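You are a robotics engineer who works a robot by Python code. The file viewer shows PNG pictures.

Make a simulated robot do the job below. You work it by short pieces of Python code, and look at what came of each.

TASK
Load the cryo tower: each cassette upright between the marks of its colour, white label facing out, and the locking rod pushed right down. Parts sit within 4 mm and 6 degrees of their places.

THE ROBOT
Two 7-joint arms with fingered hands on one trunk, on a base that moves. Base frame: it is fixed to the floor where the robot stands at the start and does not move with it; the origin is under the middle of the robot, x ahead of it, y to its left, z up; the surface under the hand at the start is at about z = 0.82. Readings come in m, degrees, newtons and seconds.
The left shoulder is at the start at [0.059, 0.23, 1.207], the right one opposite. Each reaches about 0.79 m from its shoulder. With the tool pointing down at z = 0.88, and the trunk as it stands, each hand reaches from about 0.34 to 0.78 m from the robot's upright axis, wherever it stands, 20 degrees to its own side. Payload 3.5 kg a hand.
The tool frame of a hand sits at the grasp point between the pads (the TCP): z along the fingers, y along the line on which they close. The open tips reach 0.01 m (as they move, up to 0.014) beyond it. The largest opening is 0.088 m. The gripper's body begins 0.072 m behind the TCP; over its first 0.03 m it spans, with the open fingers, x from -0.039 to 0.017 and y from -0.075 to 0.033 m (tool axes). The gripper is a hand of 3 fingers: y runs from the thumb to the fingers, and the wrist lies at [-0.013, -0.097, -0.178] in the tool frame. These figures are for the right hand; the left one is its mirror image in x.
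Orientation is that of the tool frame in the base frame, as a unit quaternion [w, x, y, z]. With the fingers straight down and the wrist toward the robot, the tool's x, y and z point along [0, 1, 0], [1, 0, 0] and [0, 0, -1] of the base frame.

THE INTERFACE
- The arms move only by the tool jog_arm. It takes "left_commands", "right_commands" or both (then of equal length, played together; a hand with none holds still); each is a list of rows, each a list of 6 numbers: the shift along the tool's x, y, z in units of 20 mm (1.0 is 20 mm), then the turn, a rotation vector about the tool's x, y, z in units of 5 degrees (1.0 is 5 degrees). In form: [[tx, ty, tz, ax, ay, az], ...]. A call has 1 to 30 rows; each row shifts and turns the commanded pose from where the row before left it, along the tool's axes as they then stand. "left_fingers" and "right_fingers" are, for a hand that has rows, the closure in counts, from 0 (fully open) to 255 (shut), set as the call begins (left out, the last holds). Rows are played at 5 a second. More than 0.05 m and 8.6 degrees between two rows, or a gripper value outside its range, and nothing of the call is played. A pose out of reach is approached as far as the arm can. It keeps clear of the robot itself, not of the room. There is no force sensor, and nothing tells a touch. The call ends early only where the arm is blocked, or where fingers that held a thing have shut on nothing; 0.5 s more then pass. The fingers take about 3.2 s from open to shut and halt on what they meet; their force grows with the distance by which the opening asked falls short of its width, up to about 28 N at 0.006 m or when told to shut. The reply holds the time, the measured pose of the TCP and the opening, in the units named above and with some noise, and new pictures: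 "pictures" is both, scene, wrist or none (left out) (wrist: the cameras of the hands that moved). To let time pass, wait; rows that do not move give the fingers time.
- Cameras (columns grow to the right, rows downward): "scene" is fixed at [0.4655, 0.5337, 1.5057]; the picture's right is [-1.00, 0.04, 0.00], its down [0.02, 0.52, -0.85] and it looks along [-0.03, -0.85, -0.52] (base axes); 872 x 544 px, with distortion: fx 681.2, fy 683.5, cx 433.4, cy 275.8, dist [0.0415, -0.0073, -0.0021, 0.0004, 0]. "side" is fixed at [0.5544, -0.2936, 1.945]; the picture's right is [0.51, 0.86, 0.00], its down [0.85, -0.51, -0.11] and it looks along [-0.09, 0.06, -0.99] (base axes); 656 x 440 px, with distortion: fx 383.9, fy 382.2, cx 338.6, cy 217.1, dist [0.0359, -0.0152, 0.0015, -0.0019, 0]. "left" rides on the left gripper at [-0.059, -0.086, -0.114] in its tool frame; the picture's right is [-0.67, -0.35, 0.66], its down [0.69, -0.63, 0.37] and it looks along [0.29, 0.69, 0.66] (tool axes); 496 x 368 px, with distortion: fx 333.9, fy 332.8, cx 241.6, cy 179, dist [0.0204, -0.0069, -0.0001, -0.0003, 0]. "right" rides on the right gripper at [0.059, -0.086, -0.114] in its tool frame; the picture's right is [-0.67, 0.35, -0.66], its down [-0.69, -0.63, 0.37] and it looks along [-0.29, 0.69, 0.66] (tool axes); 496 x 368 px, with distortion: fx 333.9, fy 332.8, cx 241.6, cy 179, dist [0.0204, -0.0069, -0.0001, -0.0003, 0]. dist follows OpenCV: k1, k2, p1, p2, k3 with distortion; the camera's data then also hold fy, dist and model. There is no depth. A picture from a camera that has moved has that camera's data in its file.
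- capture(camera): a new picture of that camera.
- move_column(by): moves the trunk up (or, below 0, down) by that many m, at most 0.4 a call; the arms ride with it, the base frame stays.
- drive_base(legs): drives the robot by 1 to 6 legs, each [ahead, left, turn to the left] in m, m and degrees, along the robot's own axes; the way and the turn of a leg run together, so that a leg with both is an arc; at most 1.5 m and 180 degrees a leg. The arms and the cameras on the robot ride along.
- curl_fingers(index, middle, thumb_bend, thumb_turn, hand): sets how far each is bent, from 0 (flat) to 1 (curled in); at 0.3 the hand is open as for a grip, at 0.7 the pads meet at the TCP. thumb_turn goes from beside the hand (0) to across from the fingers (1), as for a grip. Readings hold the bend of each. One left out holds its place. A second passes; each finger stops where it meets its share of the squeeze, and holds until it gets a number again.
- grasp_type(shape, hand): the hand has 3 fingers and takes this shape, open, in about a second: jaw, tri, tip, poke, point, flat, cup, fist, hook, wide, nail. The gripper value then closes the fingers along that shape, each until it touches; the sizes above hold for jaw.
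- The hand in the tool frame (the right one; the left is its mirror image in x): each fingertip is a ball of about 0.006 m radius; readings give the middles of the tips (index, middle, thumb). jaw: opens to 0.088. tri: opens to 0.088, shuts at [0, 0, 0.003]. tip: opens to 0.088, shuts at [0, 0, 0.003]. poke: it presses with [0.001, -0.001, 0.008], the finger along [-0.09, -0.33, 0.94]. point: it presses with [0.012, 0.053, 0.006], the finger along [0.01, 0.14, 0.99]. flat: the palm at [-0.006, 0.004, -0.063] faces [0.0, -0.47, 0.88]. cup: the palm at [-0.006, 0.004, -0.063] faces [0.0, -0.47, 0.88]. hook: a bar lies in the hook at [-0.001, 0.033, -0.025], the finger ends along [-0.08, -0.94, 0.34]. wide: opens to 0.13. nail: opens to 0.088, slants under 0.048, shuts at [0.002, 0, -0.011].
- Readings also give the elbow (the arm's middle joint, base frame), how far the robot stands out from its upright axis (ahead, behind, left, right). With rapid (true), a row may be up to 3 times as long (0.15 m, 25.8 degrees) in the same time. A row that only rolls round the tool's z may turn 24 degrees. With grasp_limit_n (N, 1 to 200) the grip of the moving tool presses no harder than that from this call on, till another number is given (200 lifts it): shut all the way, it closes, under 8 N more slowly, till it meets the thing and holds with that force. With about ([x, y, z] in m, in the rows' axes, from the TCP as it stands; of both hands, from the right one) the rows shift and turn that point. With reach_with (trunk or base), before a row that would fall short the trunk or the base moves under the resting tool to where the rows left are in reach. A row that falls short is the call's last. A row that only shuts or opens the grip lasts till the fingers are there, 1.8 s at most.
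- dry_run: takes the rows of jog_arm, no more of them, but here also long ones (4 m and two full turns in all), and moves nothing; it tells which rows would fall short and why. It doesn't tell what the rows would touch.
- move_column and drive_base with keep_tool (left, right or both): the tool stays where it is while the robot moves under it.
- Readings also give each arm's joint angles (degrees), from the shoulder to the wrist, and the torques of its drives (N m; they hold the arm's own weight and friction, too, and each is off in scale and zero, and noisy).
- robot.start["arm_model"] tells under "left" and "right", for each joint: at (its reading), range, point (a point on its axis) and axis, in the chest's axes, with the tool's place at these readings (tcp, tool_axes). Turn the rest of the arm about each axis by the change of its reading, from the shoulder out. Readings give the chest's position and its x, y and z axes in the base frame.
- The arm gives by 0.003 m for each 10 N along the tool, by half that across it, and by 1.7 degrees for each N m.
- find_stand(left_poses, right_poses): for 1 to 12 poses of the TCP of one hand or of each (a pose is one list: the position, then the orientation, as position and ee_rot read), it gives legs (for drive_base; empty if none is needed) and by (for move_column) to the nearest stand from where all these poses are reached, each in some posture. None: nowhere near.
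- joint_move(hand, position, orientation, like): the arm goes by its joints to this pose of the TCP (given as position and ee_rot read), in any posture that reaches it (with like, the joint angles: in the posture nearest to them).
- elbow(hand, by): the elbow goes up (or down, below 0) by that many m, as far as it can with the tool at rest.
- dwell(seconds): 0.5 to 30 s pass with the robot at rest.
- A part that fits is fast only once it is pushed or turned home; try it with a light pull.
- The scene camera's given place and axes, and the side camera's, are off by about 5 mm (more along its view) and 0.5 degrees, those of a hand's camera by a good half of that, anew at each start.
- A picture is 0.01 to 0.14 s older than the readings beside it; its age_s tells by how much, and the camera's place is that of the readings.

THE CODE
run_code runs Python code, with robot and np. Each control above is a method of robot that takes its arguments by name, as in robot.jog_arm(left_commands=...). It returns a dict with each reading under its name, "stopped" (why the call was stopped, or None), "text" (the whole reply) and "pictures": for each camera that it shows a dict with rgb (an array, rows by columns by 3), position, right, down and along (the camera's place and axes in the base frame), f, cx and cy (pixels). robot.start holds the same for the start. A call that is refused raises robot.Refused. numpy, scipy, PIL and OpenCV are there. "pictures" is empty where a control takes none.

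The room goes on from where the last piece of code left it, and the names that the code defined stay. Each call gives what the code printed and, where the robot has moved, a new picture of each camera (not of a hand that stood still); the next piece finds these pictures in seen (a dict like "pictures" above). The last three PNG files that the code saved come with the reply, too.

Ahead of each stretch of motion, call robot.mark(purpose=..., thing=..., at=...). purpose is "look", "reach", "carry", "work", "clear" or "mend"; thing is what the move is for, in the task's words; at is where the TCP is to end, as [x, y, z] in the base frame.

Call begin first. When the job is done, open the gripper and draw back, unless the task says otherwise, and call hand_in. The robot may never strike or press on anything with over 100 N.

Request:
begin()

```text
The code runs in /workdir/runs/start0.
t: 0.0
left_position: [0.4041, -0.0493, 1.2438]
left_ee_rot: [0.0, 0.707, 0.707, 0.0]
left_width: 0.0875
left_shape: jaw
left_bend: [0.3, 0.3, 0.3, 0.97]
left_fingertips: [[-0.0042, 0.0487, 0.0023], [0.0092, 0.0503, 0.003], [0.0003, -0.0501, 0.0015]]
left_joint angles: [138.0, 39.8, -82.1, 100.3, 130.1, -104.3, 123.3]
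left_joint torques: [9.63, 5.33, 4.21, -2.47, -0.31, -0.01, 0.01]
left_elbow: [0.2762, 0.2527, 1.4199]
right_position: [0.3562, -0.4368, 1.2001]
right_ee_rot: [0.0, 0.707, 0.707, 0.0]
right_width: 0.0876
right_shape: jaw
right_bend: [0.3, 0.3, 0.3, 0.97]
right_fingertips: [[0.0049, 0.0489, 0.0017], [-0.0092, 0.0506, 0.003], [0.0001, -0.0501, 0.0016]]
right_joint angles: [50.1, 142.9, -39.5, 118.2, 145.8, -57.0, 20.4]
right_joint torques: [1.88, 6.43, 4.19, -3.68, 0.05, 0.28, 0.04]
right_elbow: [-0.0274, -0.4478, 1.3788]
trunk travel left (down, up): [-0.254, 0.2]
robot x, y, heading: [-0.0024, -0.0022, -0.1]
stands out: [0.467, 0.23, 0.31, 0.523]
chest position: [0.0033, -0.002, 1.1787]
chest axes: [[0.9941, 0.0002, -0.1089], [0.0, 1.0, 0.0015], [0.1089, -0.0015, 0.9941]]
at 0 s; pictures: scene, right, left, side
```

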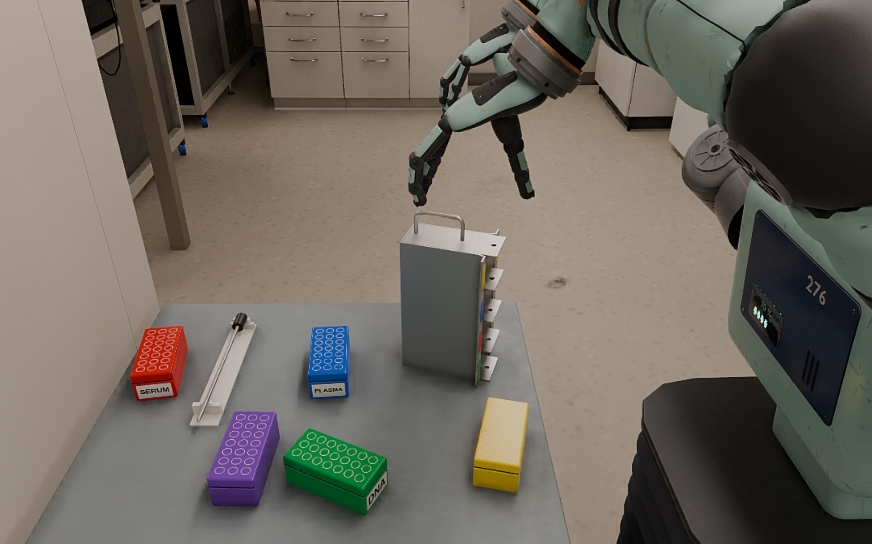

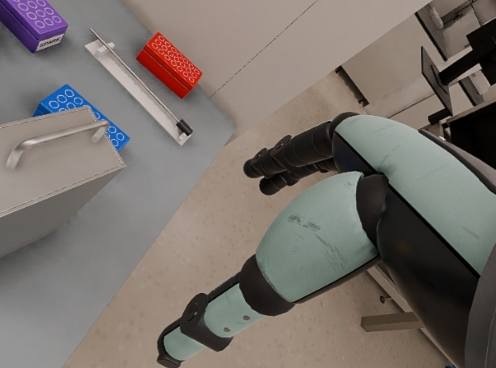

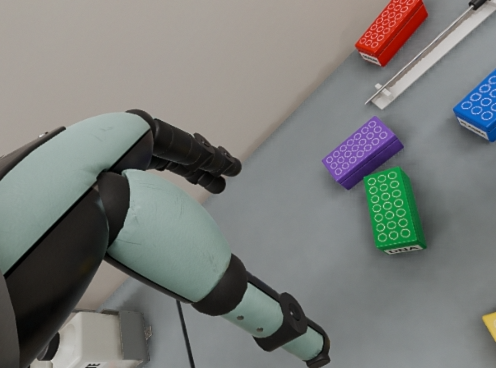

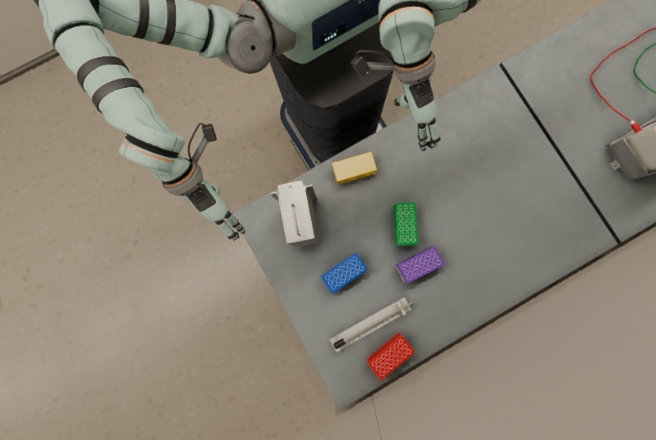

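```python
import cv2, json
from PIL import Image
S=robot.start
print(S.keys())
print(json.dumps(S['arm_model'],default=str))
for k,p in S['pictures'].items():
    print(k,{a:b for a,b in p.items() if a!='rgb'})
def crop(p,box,sc,name):
    im=Image.fromarray(p['rgb'] if isinstance(p,dict) else p).crop(box)
    im=im.resize((im.width*sc,im.height*sc),Image.BICUBIC); im.save(name)
P0=S['pictures']
crop(P0['scene'],(380,190,560,400),5,'a.png')
crop(P0['scene'],(110,290,410,530),4,'b.png')
crop(P0['side'],(250,130,470,400),4,'c.png')
```

```text
dict_keys(['stopped', 'text', 't', 'left_position', 'left_ee_rot', 'left_width', 'left_shape', 'left_bend', 'left_fingertips', 'left_joint angles', 'left_joint torques', 'left_elbow', 'right_position', 'right_ee_rot', 'right_width', 'right_shape', 'right_bend', 'right_fingertips', 'right_joint angles', 'right_joint torques', 'right_elbow', 'trunk travel left (down, up)', 'robot x, y, heading', 'stands out', 'chest position', 'chest axes', 'pictures', 'arm_model'])
{"left": {"at": [137.98, 39.77, -82.08, 100.34, 130.13, -104.32, 123.25], "range": [[-66.0, 170.0], [-23.0, 147.0], [-147.0, 147.0], [2.0, 144.0], [-164.0, 164.0], [-164.0, 164.0], [-172.0, 172.0]], "point": [[0.0379, 0.1748, 0.0008], [0.0511, 0.2319, 0.0339], [0.1069, 0.2469, 0.1034], [0.2412, 0.2532, 0.2682], [0.2631, 0.1615, 0.286], [0.2706, -0.0325, 0.2762], [0.3083, -0.0326, 0.2362]], "axis": [[0.0004, -0.9558, -0.2941], [-0.7441, -0.1967, 0.6384], [-0.6167, -0.1651, -0.7697], [0.7724, 0.0617, -0.6321], [-0.0387, 0.998, 0.0501], [-0.8702, 0.4742, -0.1341], [-0.686, 0.0017, 0.7276]], "slides": [false, false, false, false, false, false, false], "tcp": [0.3865, -0.0456, 0.1102], "tool_axes": [[-0.0003, 1.0, -0.0027], [0.9939, 0.0006, 0.1099], [0.1099, -0.0026, -0.9939]]},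 "right": {"at": [50.07, 142.92, -39.51, 118.19, 145.78, -57.02, 20.44], "range": [[-66.0, 170.0], [-23.0, 147.0], [-147.0, 147.0], [2.0, 144.0], [-164.0, 164.0], [-164.0, 164.0], [-172.0, 172.0]], "point": [[0.0378, -0.1713, 0.0013], [0.0531, -0.2365, 0.0082], [0.0125, -0.2965, 0.0623], [-0.0564, -0.4444, 0.1988], [0.0355, -0.4588, 0.2221], [0.2293, -0.4454, 0.2289], [0.267, -0.4455, 0.1889]], "axis": [[-0.0007, -0.9549, 0.2969], [-0.6406, -0.2276, -0.7334], [-0.449, -0.6638, 0.5982], [-0.0731, 0.6945, 0.7158], [0.997, 0.0688, 0.0351], [0.5632, -0.8116, -0.1553], [0.686, -0.0011, -0.7276]], "slides": [false, false, false, false, false, false, false], "tcp": [0.3451, -0.433, 0.0628], "tool_axes": [[0.0, 1.0, -0.0015], [0.9939, 0.0002, 0.1099], [0.1099, -0.0015, -0.9939]]}}
scene {'position': array([0.4655, 0.5337, 1.5057]), 'right': array([-0.9992,  0.0397,  0.    ]), 'down': array([ 0.0208,  0.5231, -0.852 ]), 'along': array([-0.0338, -0.8514, -0.5235]), 'f': 681.2, 'cx': 433.4, 'cy': 275.8, 'fy': 683.5, 'dist': array([ 0.0415, -0.0073, -0.0021,  0.0004,  0.    ]), 'model': 'radial', 'age_s': 0.033}
right {'position': array([ 0.2703, -0.3787,  1.3141]), 'right': array([ 0.3476, -0.6702,  0.6558]), 'down': array([-0.6298, -0.685 , -0.3662]), 'along': array([ 0.6946, -0.2857, -0.6601]), 'f': 333.9, 'cx': 241.6, 'cy': 179.0, 'fy': 332.8, 'dist': array([ 0.0204, -0.0069, -0.0001, -0.0003,  0.    ]), 'model': 'radial', 'age_s': 0.033}
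left {'position': array([ 0.3191, -0.1075,  1.3585]), 'right': array([-0.3477, -0.67  , -0.656 ]), 'down': array([-0.63  ,  0.6851, -0.3657]), 'along': array([ 0.6944,  0.2861, -0.6602]), 'f': 333.9, 'cx': 241.6, 'cy': 179.0, 'fy': 332.8, 'dist': array([ 0.0204, -0.0069, -0.0001, -0.0003,  0.    ]), 'model': 'radial', 'age_s': 0.04}
side {'position': array([ 0.5544, -0.2936,  1.945 ]), 'right': array([0.5144, 0.8575, 0.    ]), 'down': array([ 0.8523, -0.5113, -0.1103]), 'along': array([-0.0946,  0.0567, -0.9939]), 'f': 383.9, 'cx': 338.6, 'cy': 217.1, 'fy': 382.2, 'dist': array([ 0.0359, -0.0152,  0.0015, -0.0019,  0.    ]), 'model': 'radial', 'age_s': 0.047}
at 0 s; pictures: a.png, b.png, c.png
```

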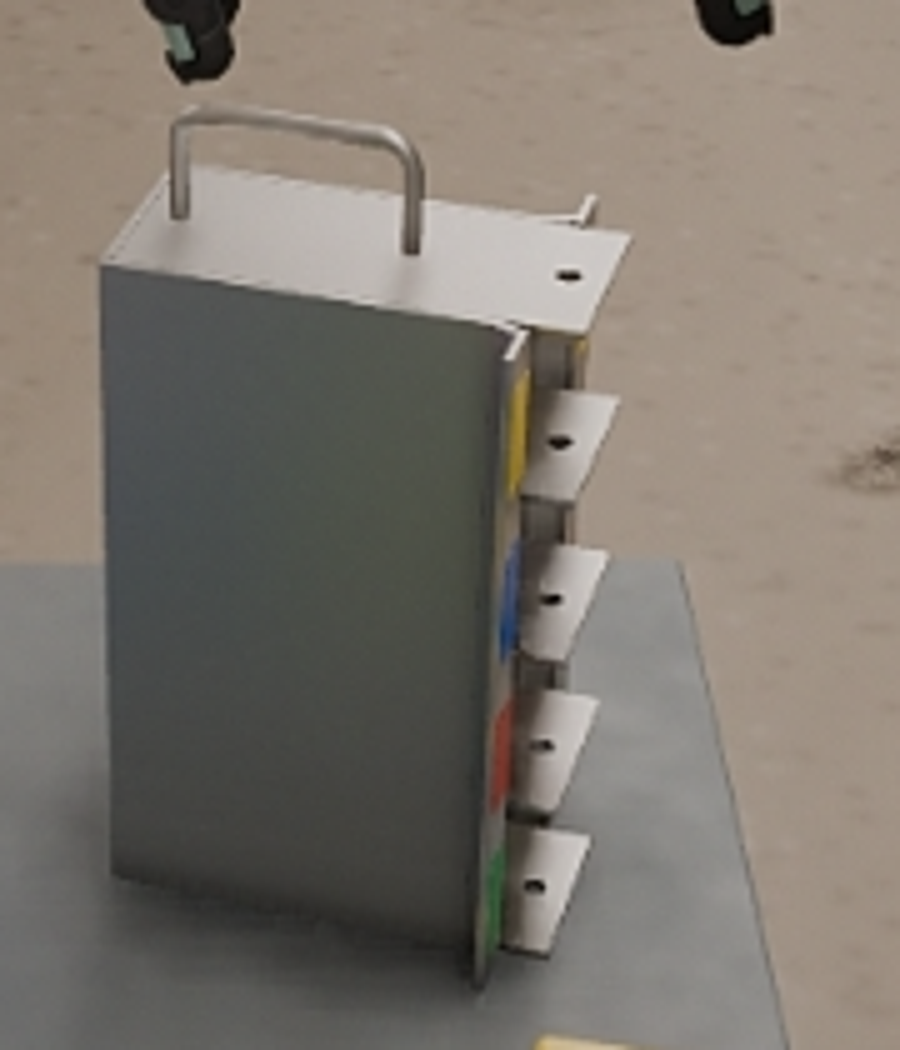

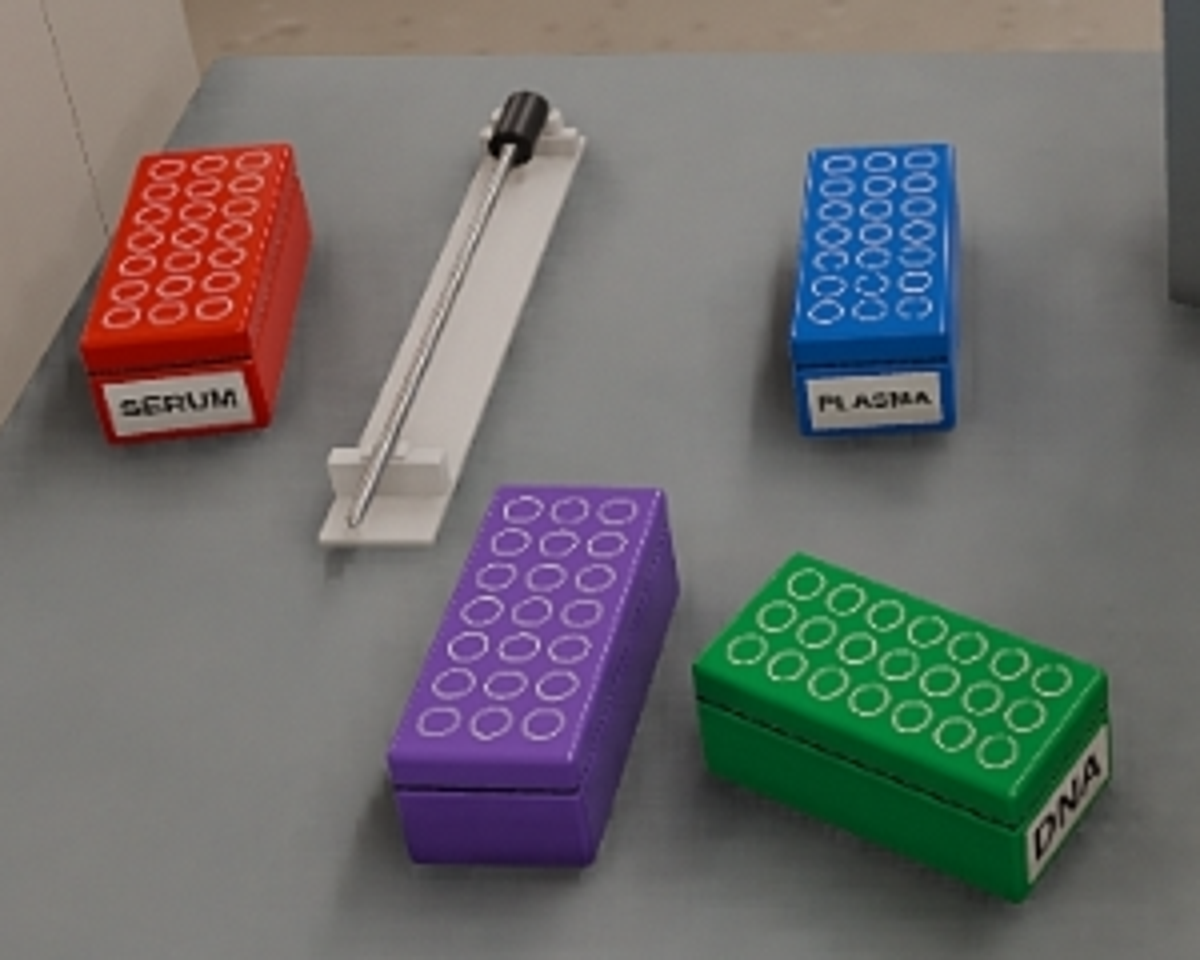

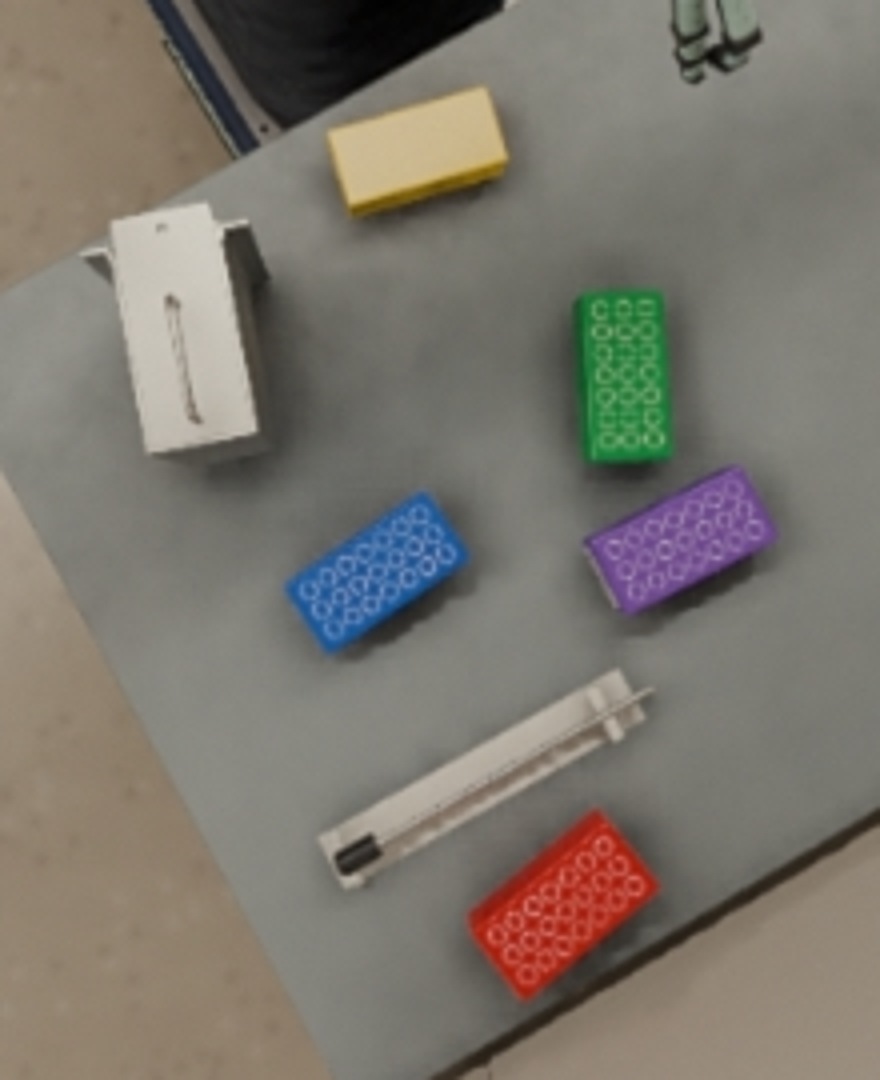

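```python
from scipy.spatial.transform import Rotation as Rot
from scipy.optimize import least_squares
np.set_printoptions(precision=4,suppress=True,linewidth=160)
def Kof(p): return np.array([[p['f'],0,p['cx']],[0,p['fy'],p['cy']],[0,0,1.]])
def Rof(p):
    R=np.array([p['right'],p['down'],p['along']],float).T
    U,_,V=np.linalg.svd(R); return U@V
def ray(p,uv):
    n=cv2.undistortPoints(np.array([[uv]],float),Kof(p),np.array(p['dist'],float))[0,0]
    d=Rof(p)@np.array([n[0],n[1],1]); return np.array(p['position'],float),d/np.linalg.norm(d)
def proj(p,X):
    X=np.atleast_2d(np.array(X,float)); c=(X-p['position'])@Rof(p)
    return cv2.projectPoints(c,np.zeros(3),np.zeros(3),Kof(p),np.array(p['dist'],float))[0][:,0]
def onz(p,uv,z):
    o,d=ray(p,uv); return o+d*(z-o[2])/d[2]
def tri(obs):
    A=np.zeros((3,3));b=np.zeros(3);rs=[ray(p,uv) for p,uv in obs]
    for o,d in rs:
        M=np.eye(3)-np.outer(d,d);A+=M;b+=M@o
    X=np.linalg.solve(A,b)
    return X,[round(float(np.linalg.norm(np.cross(X-o,d))),4) for o,d in rs]
def gcrop(p,box,sc,name,step=10,pts=None,lines=None,gain=1.0):
    rgb=p['rgb'] if isinstance(p,dict) else p
    x0,y0,x1,y1=box
    im=np.array(Image.fromarray(np.clip(rgb*gain,0,255).astype(np.uint8)).crop(box).resize(((x1-x0)*sc,(y1-y0)*sc),Image.BICUBIC))
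    f=lambda u,v:(int(round((u-x0+.5)*sc-.5)),int(round((v-y0+.5)*sc-.5)))
    for u in range((x0//step+1)*step,x1,step):
        a=f(u,y0)[0]; cv2.line(im,(a,0),(a,8),(255,255,0),1); cv2.putText(im,str(u),(a-12,20),0,.38,(255,255,0),1)
    for v in range((y0//step+1)*step,y1,step):
        a=f(x0,v)[1]; cv2.line(im,(0,a),(8,a),(255,255,0),1); cv2.putText(im,str(v),(10,a+4),0,.38,(255,255,0),1)
    if pts is not None:
        for u,v in pts: cv2.circle(im,f(u,v),3,(255,0,255),1)
    if lines is not None:
        for a,b in lines: cv2.line(im,f(*a),f(*b),(0,255,255),1,cv2.LINE_AA)
    Image.fromarray(im).save(name)
def avgcap(cam,n=6):
    ps=[]
    for i in range(n):
        r=robot.capture(camera=cam); ps.append(r['pictures'][cam])
    p=dict(ps[-1]); p['rgb']=np.mean([q['rgb'] for q in ps],0).round().astype(np.uint8)
    for k in ('position','right','down','along'): p[k]=np.mean([q[k] for q in ps],0)
    return p
r=robot.capture(camera='scene'); print(r['text'], r.keys())
gcrop(P0['scene'],(450,380,550,500),8,'a.png')
gcrop(P0['right'],(0,0,240,260),4,'b.png',20)
gcrop(P0['left'],(300,0,496,368),3,'c.png',20)
```

```text
taken dict_keys(['stopped', 'text', 'taken', 'pictures'])
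at 0 s; pictures: a.png, b.png, c.png
```

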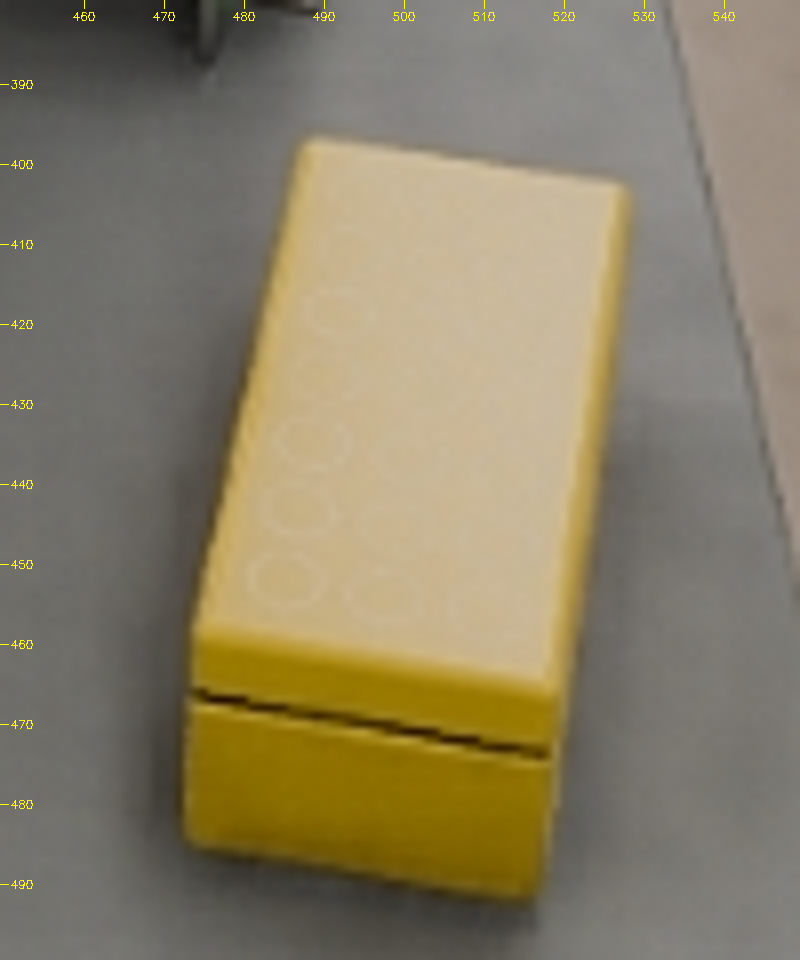

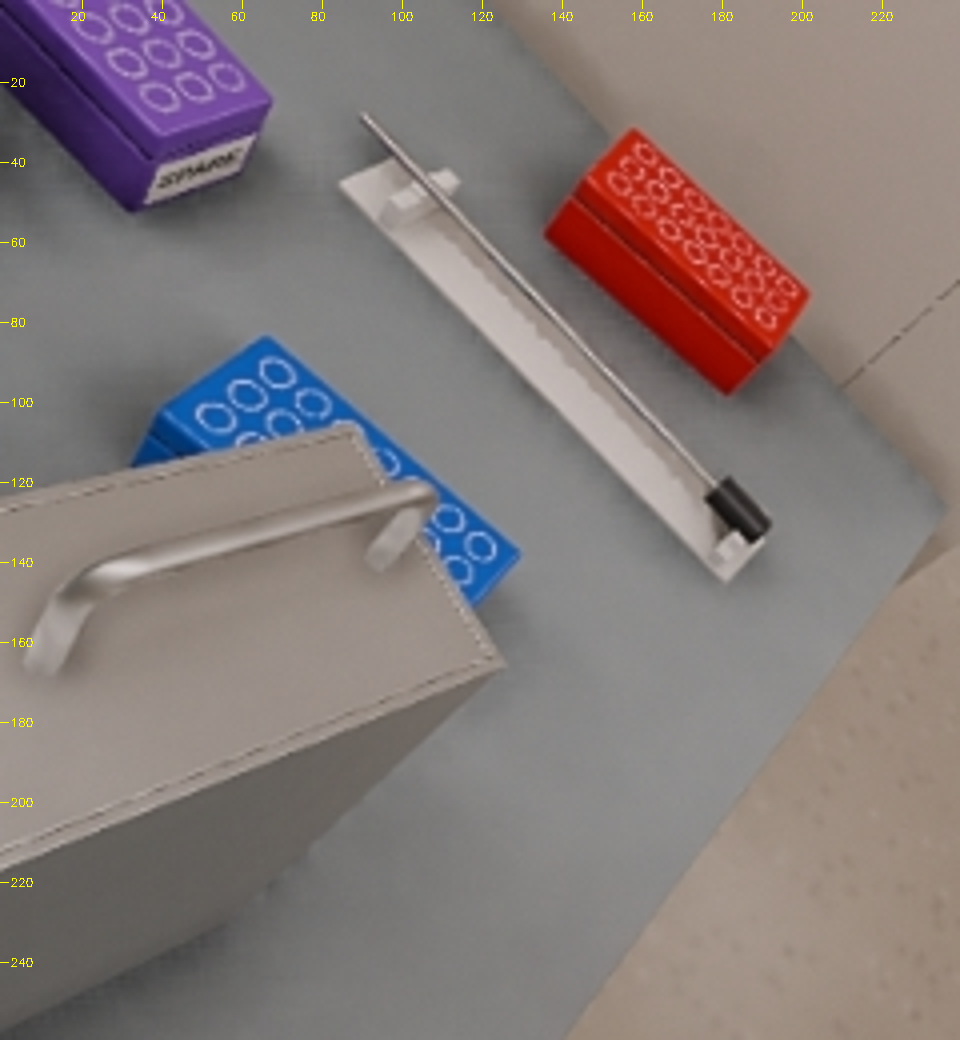

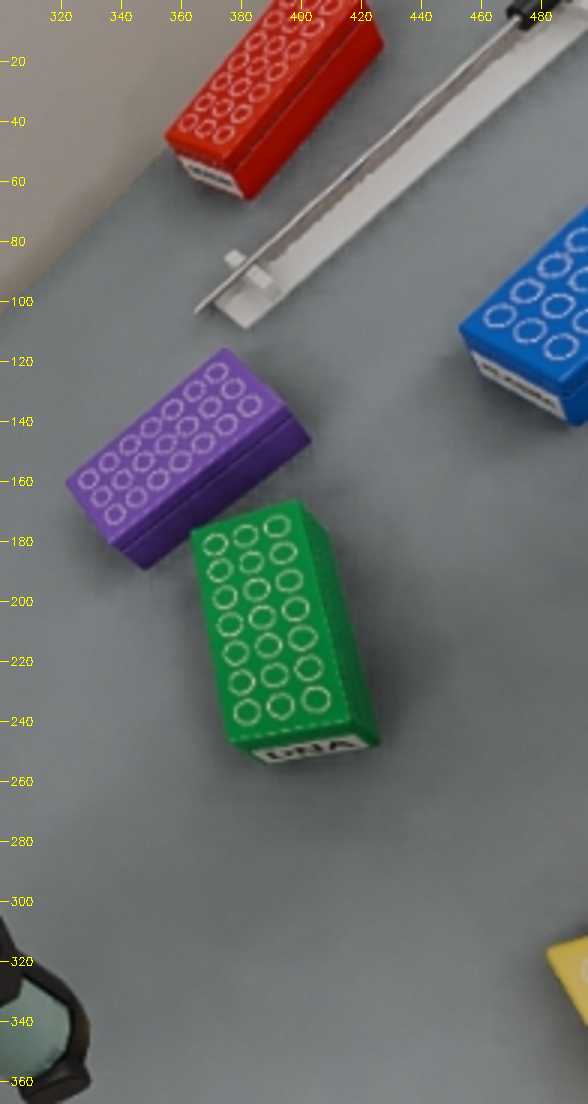

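```python
A0={c:avgcap(c,6) for c in ('scene','side','left','right')}
gcrop(A0['scene'],(390,200,520,300),9,'a.png')
gcrop(A0['scene'],(390,295,520,395),9,'b.png')
gcrop(A0['side'],(260,170,330,255),12,'c.png')
```

```text
at 0 s; pictures: a.png, b.png, c.png
```

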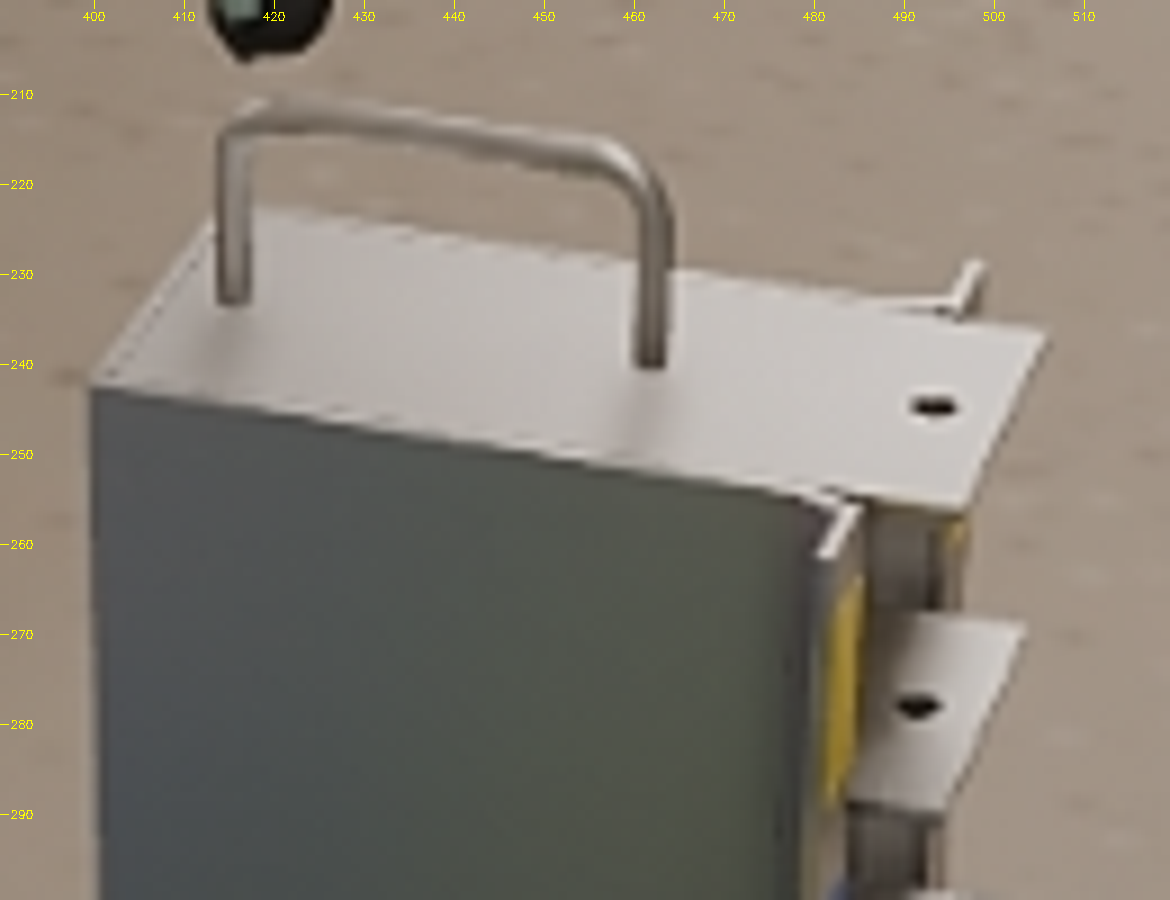

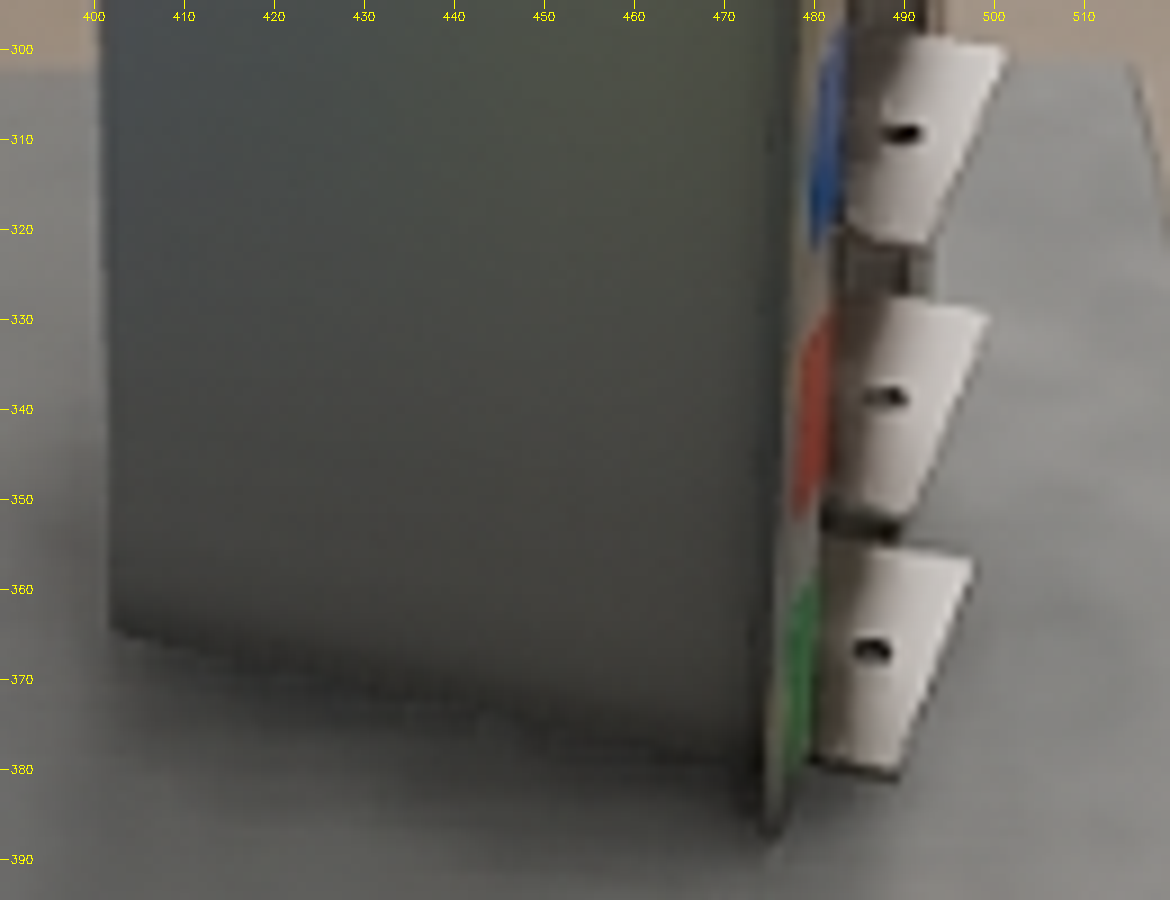

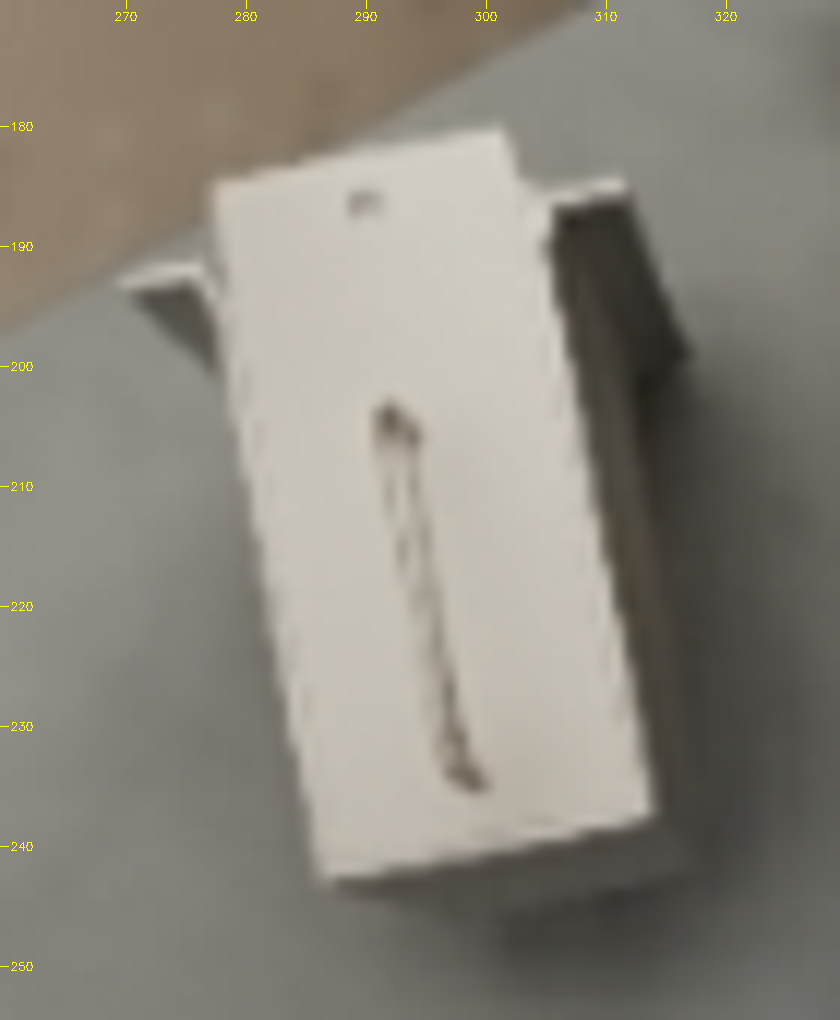

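```python
sc,sd,L0,R0=A0['scene'],A0['side'],A0['left'],A0['right']
T={'backL':[(sc,(399.6,242.4)),(sd,(314.3,237.5)),(R0,(88,104.5))],
'backR':[(sd,(286,243)),(R0,(126.3,165.7))],
'hole':[(sc,(493.3,244.8)),(sd,(290,186.5))],
'frontR':[(sc,(506.1,236.4)),(sd,(277.1,184.7))],
'frontL':[(sc,(496.4,256)),(sd,(301.6,180))],
'flL':[(sc,(481.2,261.6)),(sd,(311.8,185))],
'flR':[(sc,(498.2,228.4)),(sd,(269.3,193.3))]}
for k,o in T.items(): print(k,*tri(o))
gcrop(sd,(315,140,455,300),7,'a.png')
gcrop(sd,(320,285,430,390),9,'b.png')
gcrop(sc,(120,305,270,435),7,'c.png')
```

```text
backL [ 0.4808 -0.3201  1.038 ] [0.0011, 0.004, 0.0045]
backR [ 0.4578 -0.3834  1.041 ] [0.0039, 0.0039]
hole [ 0.3465 -0.3035  1.0402] [0.0013, 0.0013]
frontR [ 0.326  -0.3277  1.0399] [0.0005, 0.0005]
frontL [ 0.3464 -0.2717  1.0402] [0.0007, 0.0007]
flL [ 0.3692 -0.257   1.0404] [0.0004, 0.0004]
flR [ 0.3343 -0.3541  1.0392] [0.0004, 0.0004]
at 0 s; pictures: a.png, b.png, c.png
```

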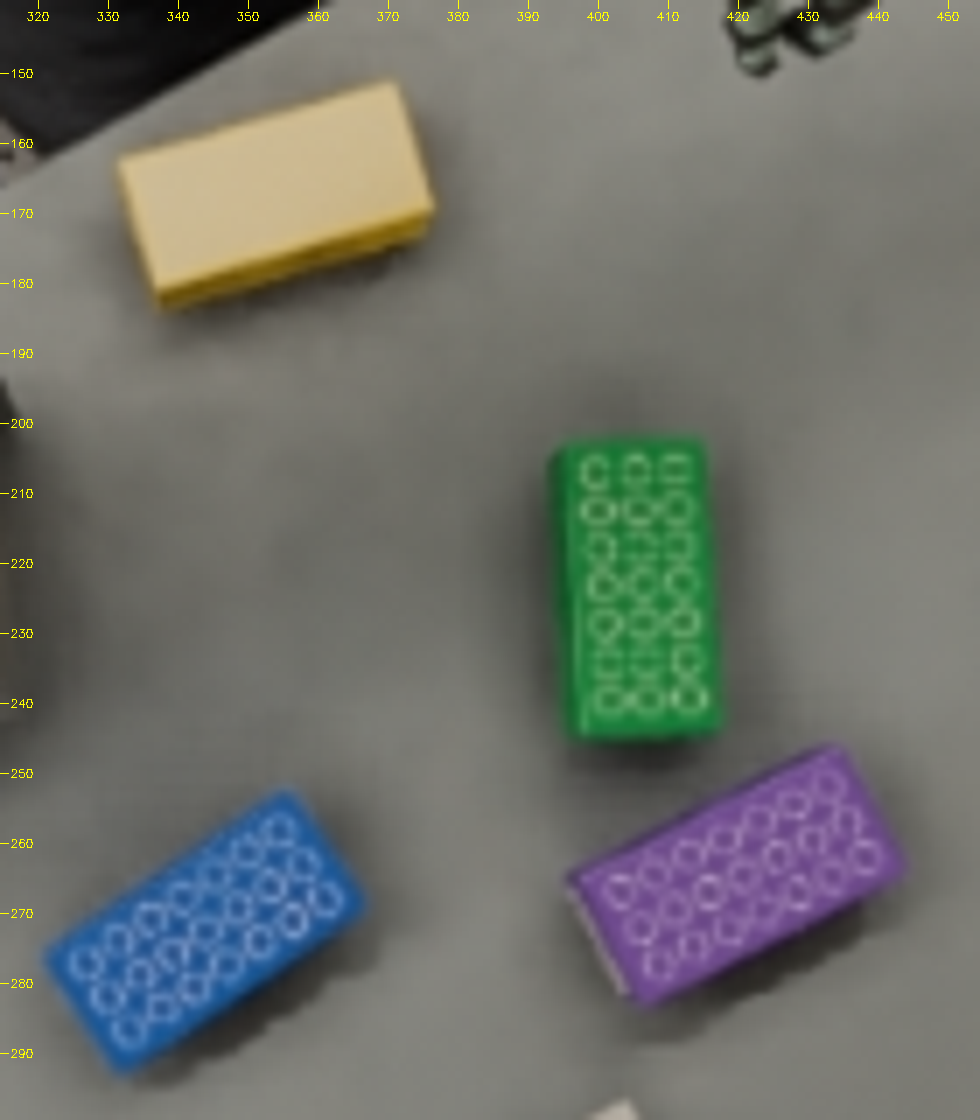

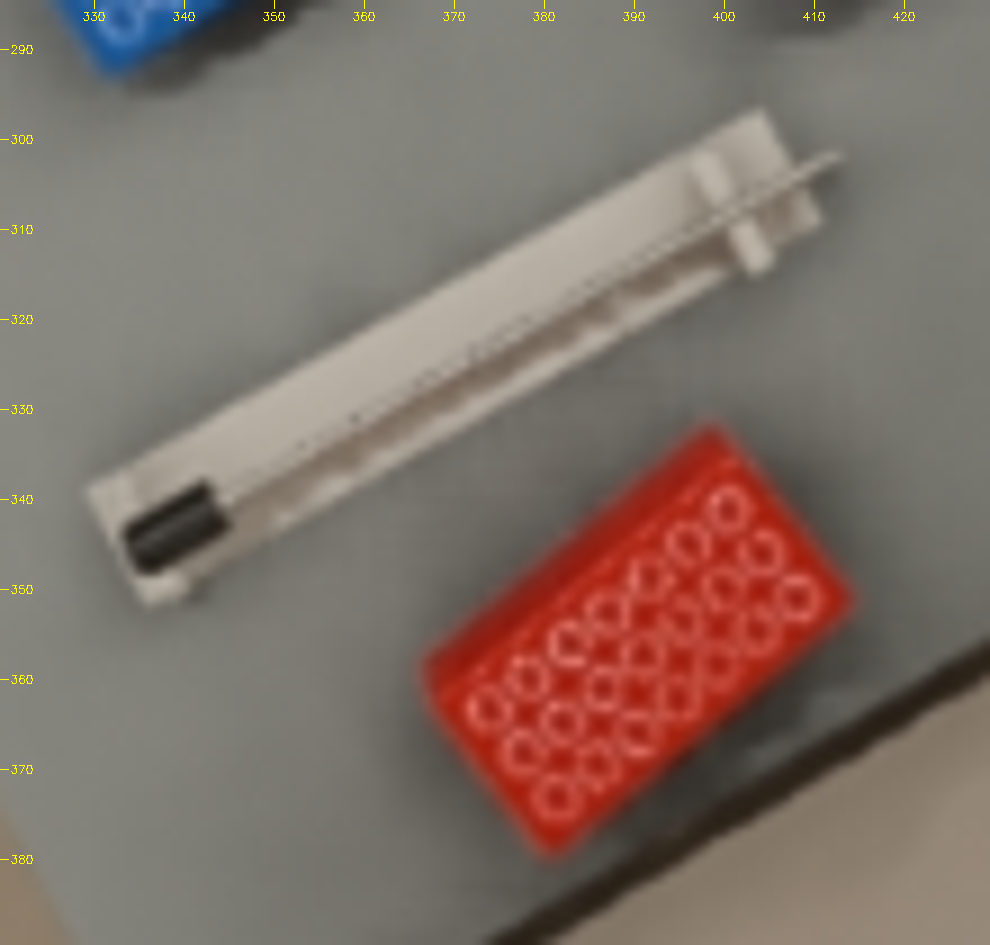

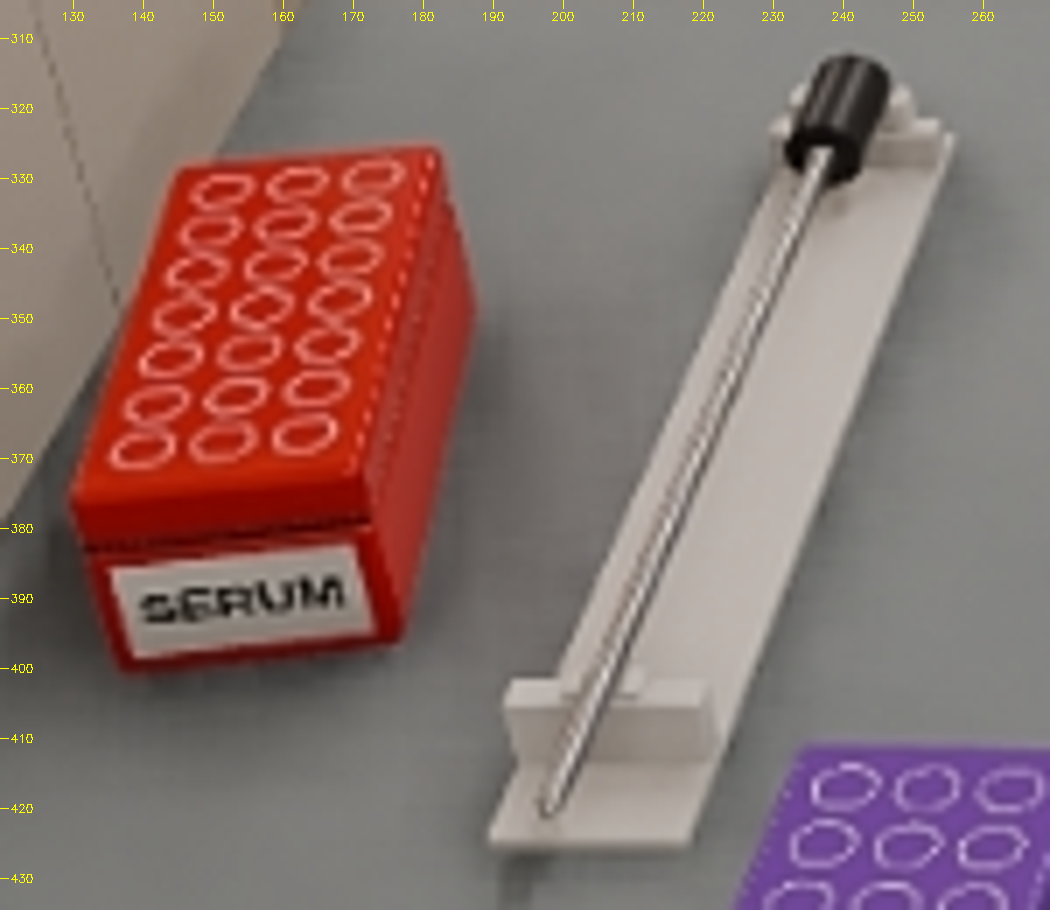

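```python
def px(box,s,x,y): return (box[0]+(x+.5)/s-.5, box[1]+(y+.5)/s-.5)
bs=(120,305);bd=(320,285);ba=(315,140);bb=(110,290);bl=(300,0);br=(0,0)
F={}
# ring corners: (colour, i(+3 = label end), j(+1 = left of label direction))
F[('red',3,-1)]={'scene':px(bs,7,142,451),'side':px(bd,9,797,598),'left':px(bl,3,190,123),'right':px(br,4,644,153)}
F[('red',3,1)]={'scene':px(bs,7,305,434),'side':px(bd,9,729,508),'left':px(bl,3,224,135),'right':px(br,4,619,184)}
F[('red',-3,-1)]={'scene':px(bs,7,222,191),'side':px(bd,9,558,798),'right':px(br,4,786,285)}
F[('red',-3,1)]={'scene':px(bs,7,373,175),'side':px(bd,9,488,709),'right':px(br,4,766,318)}
F[('blue',3,-1)]={'scene':px(bb,4,826,311),'side':px(ba,7,325,899),'left':px(bl,3,499,315),'right':px(br,4,277,372)}
F[('blue',3,1)]={'scene':px(bb,4,914,307),'side':px(ba,7,280,830),'left':px(bl,3,561,347),'right':px(br,4,215,418)}
F[('blue',-3,-1)]={'scene':px(bb,4,838,164),'side':px(ba,7,128,1031),'right':px(br,4,481,547)}
F[('blue',-3,1)]={'scene':px(bb,4,920,160),'side':px(ba,7,86,963)}
F[('green',3,-1)]={'scene':px(bb,4,997,750),'side':px(ba,7,676,468),'left':px(bl,3,247,712)}
F[('green',3,1)]={'scene':px(bb,4,1051,680),'side':px(ba,7,596,473),'left':px(bl,3,315,699)}
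F[('green',-3,-1)]={'scene':px(bb,4,748,650),'side':px(ba,7,688,697),'left':px(bl,3,215,544)}
F[('green',-3,1)]={'scene':px(bb,4,806,584),'side':px(ba,7,609,700),'left':px(bl,3,277,526)}
F[('purple',3,1)]={'scene':px(bb,4,523,510),'side':px(ba,7,658,965),'left':px(bl,3,217,372),'right':px(br,4,228,76)}
F[('purple',3,-1)]={'scene':px(bb,4,617,511),'side':px(ba,7,620,892),'left':px(bl,3,250,405),'right':px(br,4,160,97)}
F[('purple',-3,1)]={'scene':px(bb,4,439,721),'side':px(ba,7,865,857),'left':px(bl,3,88,479)}
F[('purple',-3,-1)]={'scene':px(bb,4,544,723),'side':px(ba,7,829,785),'left':px(bl,3,115,514)}
for k,o in F.items():
    print(k,tri([(A0[c],o[c]) for c in ('scene','side')]),tri([(A0[c],uv) for c,uv in o.items()]))
G={'rodtip':{'scene':px(bs,7,546,815),'side':px(bd,9,843,154),'left':px(bl,3,196,312),'right':px(br,4,362,115)},
'knobbase':{'scene':px(bs,7,822,154),'side':px(bd,9,219,502),'right':px(br,4,717,488)},
'trayA':{'scene':px(bs,7,691,843),'side':px(bd,9,763,106),'left':px(bl,3,247,329),'right':px(br,4,338,184)},
'trayB':{'scene':px(bs,7,956,134),'side':px(bd,9,84,489),'right':px(br,4,726,582)},
'y1':{'scene':(487.3,396.3),'side':px(ba,7,157,292)},
'y2':{'scene':(528.6,402.5),'side':px(ba,7,117,158)},
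'y3':{'scene':(520,466.5),'side':px(ba,7,396,79)},
'y4':{'scene':(473.4,458.8),'side':px(ba,7,436,208)},
}
for k,o in G.items():
    print(k,tri([(A0[c],o[c]) for c in ('scene','side')]),tri([(A0[c],uv) for c,uv in o.items()]))
```

```text
('red', 3, -1) (array([ 0.8607, -0.2591,  0.8702]), [0.0008, 0.0008]) (array([ 0.8626, -0.2636,  0.8669]), [0.0006, 0.0048, 0.0021, 0.0038])
('red', 3, 1) (array([ 0.8284, -0.2626,  0.8706]), [0.0005, 0.0005]) (array([ 0.8307, -0.2678,  0.867 ]), [0.0007, 0.0055, 0.0024, 0.0051])
('red', -3, -1) (array([ 0.8729, -0.3507,  0.8697]), [0.0008, 0.0008]) (array([ 0.8746, -0.3551,  0.8663]), [0.0005, 0.0044, 0.0042])
('red', -3, 1) (array([ 0.8408, -0.3552,  0.8698]), [0.0005, 0.0005]) (array([ 0.8425, -0.36  ,  0.8663]), [0.0002, 0.0047, 0.0046])
('blue', 3, -1) (array([ 0.6062, -0.2523,  0.8698]), [0.0002, 0.0002]) (array([ 0.6077, -0.2573,  0.8664]), [0.001, 0.0052, 0.0027, 0.0045])
('blue', 3, 1) (array([ 0.574 , -0.2535,  0.8697]), [0.0001, 0.0001]) (array([ 0.5752, -0.2588,  0.8657]), [0.0006, 0.0056, 0.0026, 0.0047])
('blue', -3, -1) (array([ 0.611 , -0.3458,  0.8679]), [0.0003, 0.0003]) (array([ 0.6118, -0.3504,  0.8646]), [0.0003, 0.0045, 0.0045])
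('blue', -3, 1) (array([ 0.5792, -0.3464,  0.8684]), [0.0001, 0.0001]) (array([ 0.5792, -0.3464,  0.8684]), [0.0001, 0.0001])
('green', 3, -1) (array([ 0.5318, -0.0412,  0.8719]), [0.0004, 0.0004]) (array([ 0.5324, -0.0435,  0.8708]), [0.0011, 0.0027, 0.0034])
('green', 3, 1) (array([ 0.5168, -0.0696,  0.8705]), [0.0003, 0.0003]) (array([ 0.5175, -0.0716,  0.8699]), [0.0011, 0.0023, 0.0031])
('green', -3, -1) (array([ 0.6123, -0.0862,  0.8703]), [0.0, 0.0]) (array([ 0.6132, -0.0882,  0.8704]), [0.0016, 0.0022, 0.0034])
('green', -3, 1) (array([ 0.5973, -0.1138,  0.8704]), [0.0001, 0.0001]) (array([ 0.598 , -0.1161,  0.8703]), [0.0015, 0.0023, 0.0034])
('purple', 3, 1) (array([ 0.6957, -0.153 ,  0.8695]), [0.0004, 0.0004]) (array([ 0.6978, -0.1572,  0.8662]), [0.0012, 0.0049, 0.0028, 0.0043])
('purple', 3, -1) (array([ 0.664 , -0.1506,  0.87  ]), [0.0001, 0.0001]) (array([ 0.6659, -0.155 ,  0.866 ]), [0.0007, 0.0051, 0.0027, 0.0044])
('purple', -3, 1) (array([ 0.7017, -0.0603,  0.8714]), [0.0003, 0.0003]) (array([ 0.7025, -0.0623,  0.8714]), [0.0016, 0.0021, 0.0032])
('purple', -3, -1) (array([ 0.67  , -0.0574,  0.8722]), [0.0006, 0.0006]) (array([ 0.6708, -0.0598,  0.8714]), [0.0015, 0.0027, 0.0036])
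rodtip (array([ 0.7621, -0.1746,  0.8448]), [0.001, 0.001]) (array([ 0.7643, -0.1795,  0.8401]), [0.0012, 0.0056, 0.0023, 0.0049])
knobbase (array([ 0.7533, -0.3957,  0.8439]), [0.0001, 0.0001]) (array([ 0.7547, -0.4011,  0.8402]), [0.0002, 0.0051, 0.0053])
trayA (array([ 0.74  , -0.1863,  0.8252]), [0.0011, 0.0011]) (array([ 0.7425, -0.1921,  0.82  ]), [0.0014, 0.0065, 0.0027, 0.0054])
trayB (array([ 0.7316, -0.4319,  0.8231]), [0.0003, 0.0003]) (array([ 0.7327, -0.437 ,  0.82  ]), [0.0004, 0.0047, 0.0049])
y1 (array([ 0.3615, -0.1829,  0.8673]), [0.0006, 0.0006]) (array([ 0.3615, -0.1829,  0.8673]), [0.0006, 0.0006])
y2 (array([ 0.3056, -0.1681,  0.8675]), [0.0012, 0.0012]) (array([ 0.3056, -0.1681,  0.8675]), [0.0012, 0.0012])
y3 (array([ 0.3356, -0.0529,  0.8689]), [0.0005, 0.0005]) (array([ 0.3356, -0.0529,  0.8689]), [0.0005, 0.0005])
y4 (array([ 0.3909, -0.0673,  0.8692]), [0.0011, 0.0011]) (array([ 0.3909, -0.0673,  0.8692]), [0.0011, 0.0011])
at 0 s; pictures: none, as the robot has not moved
```

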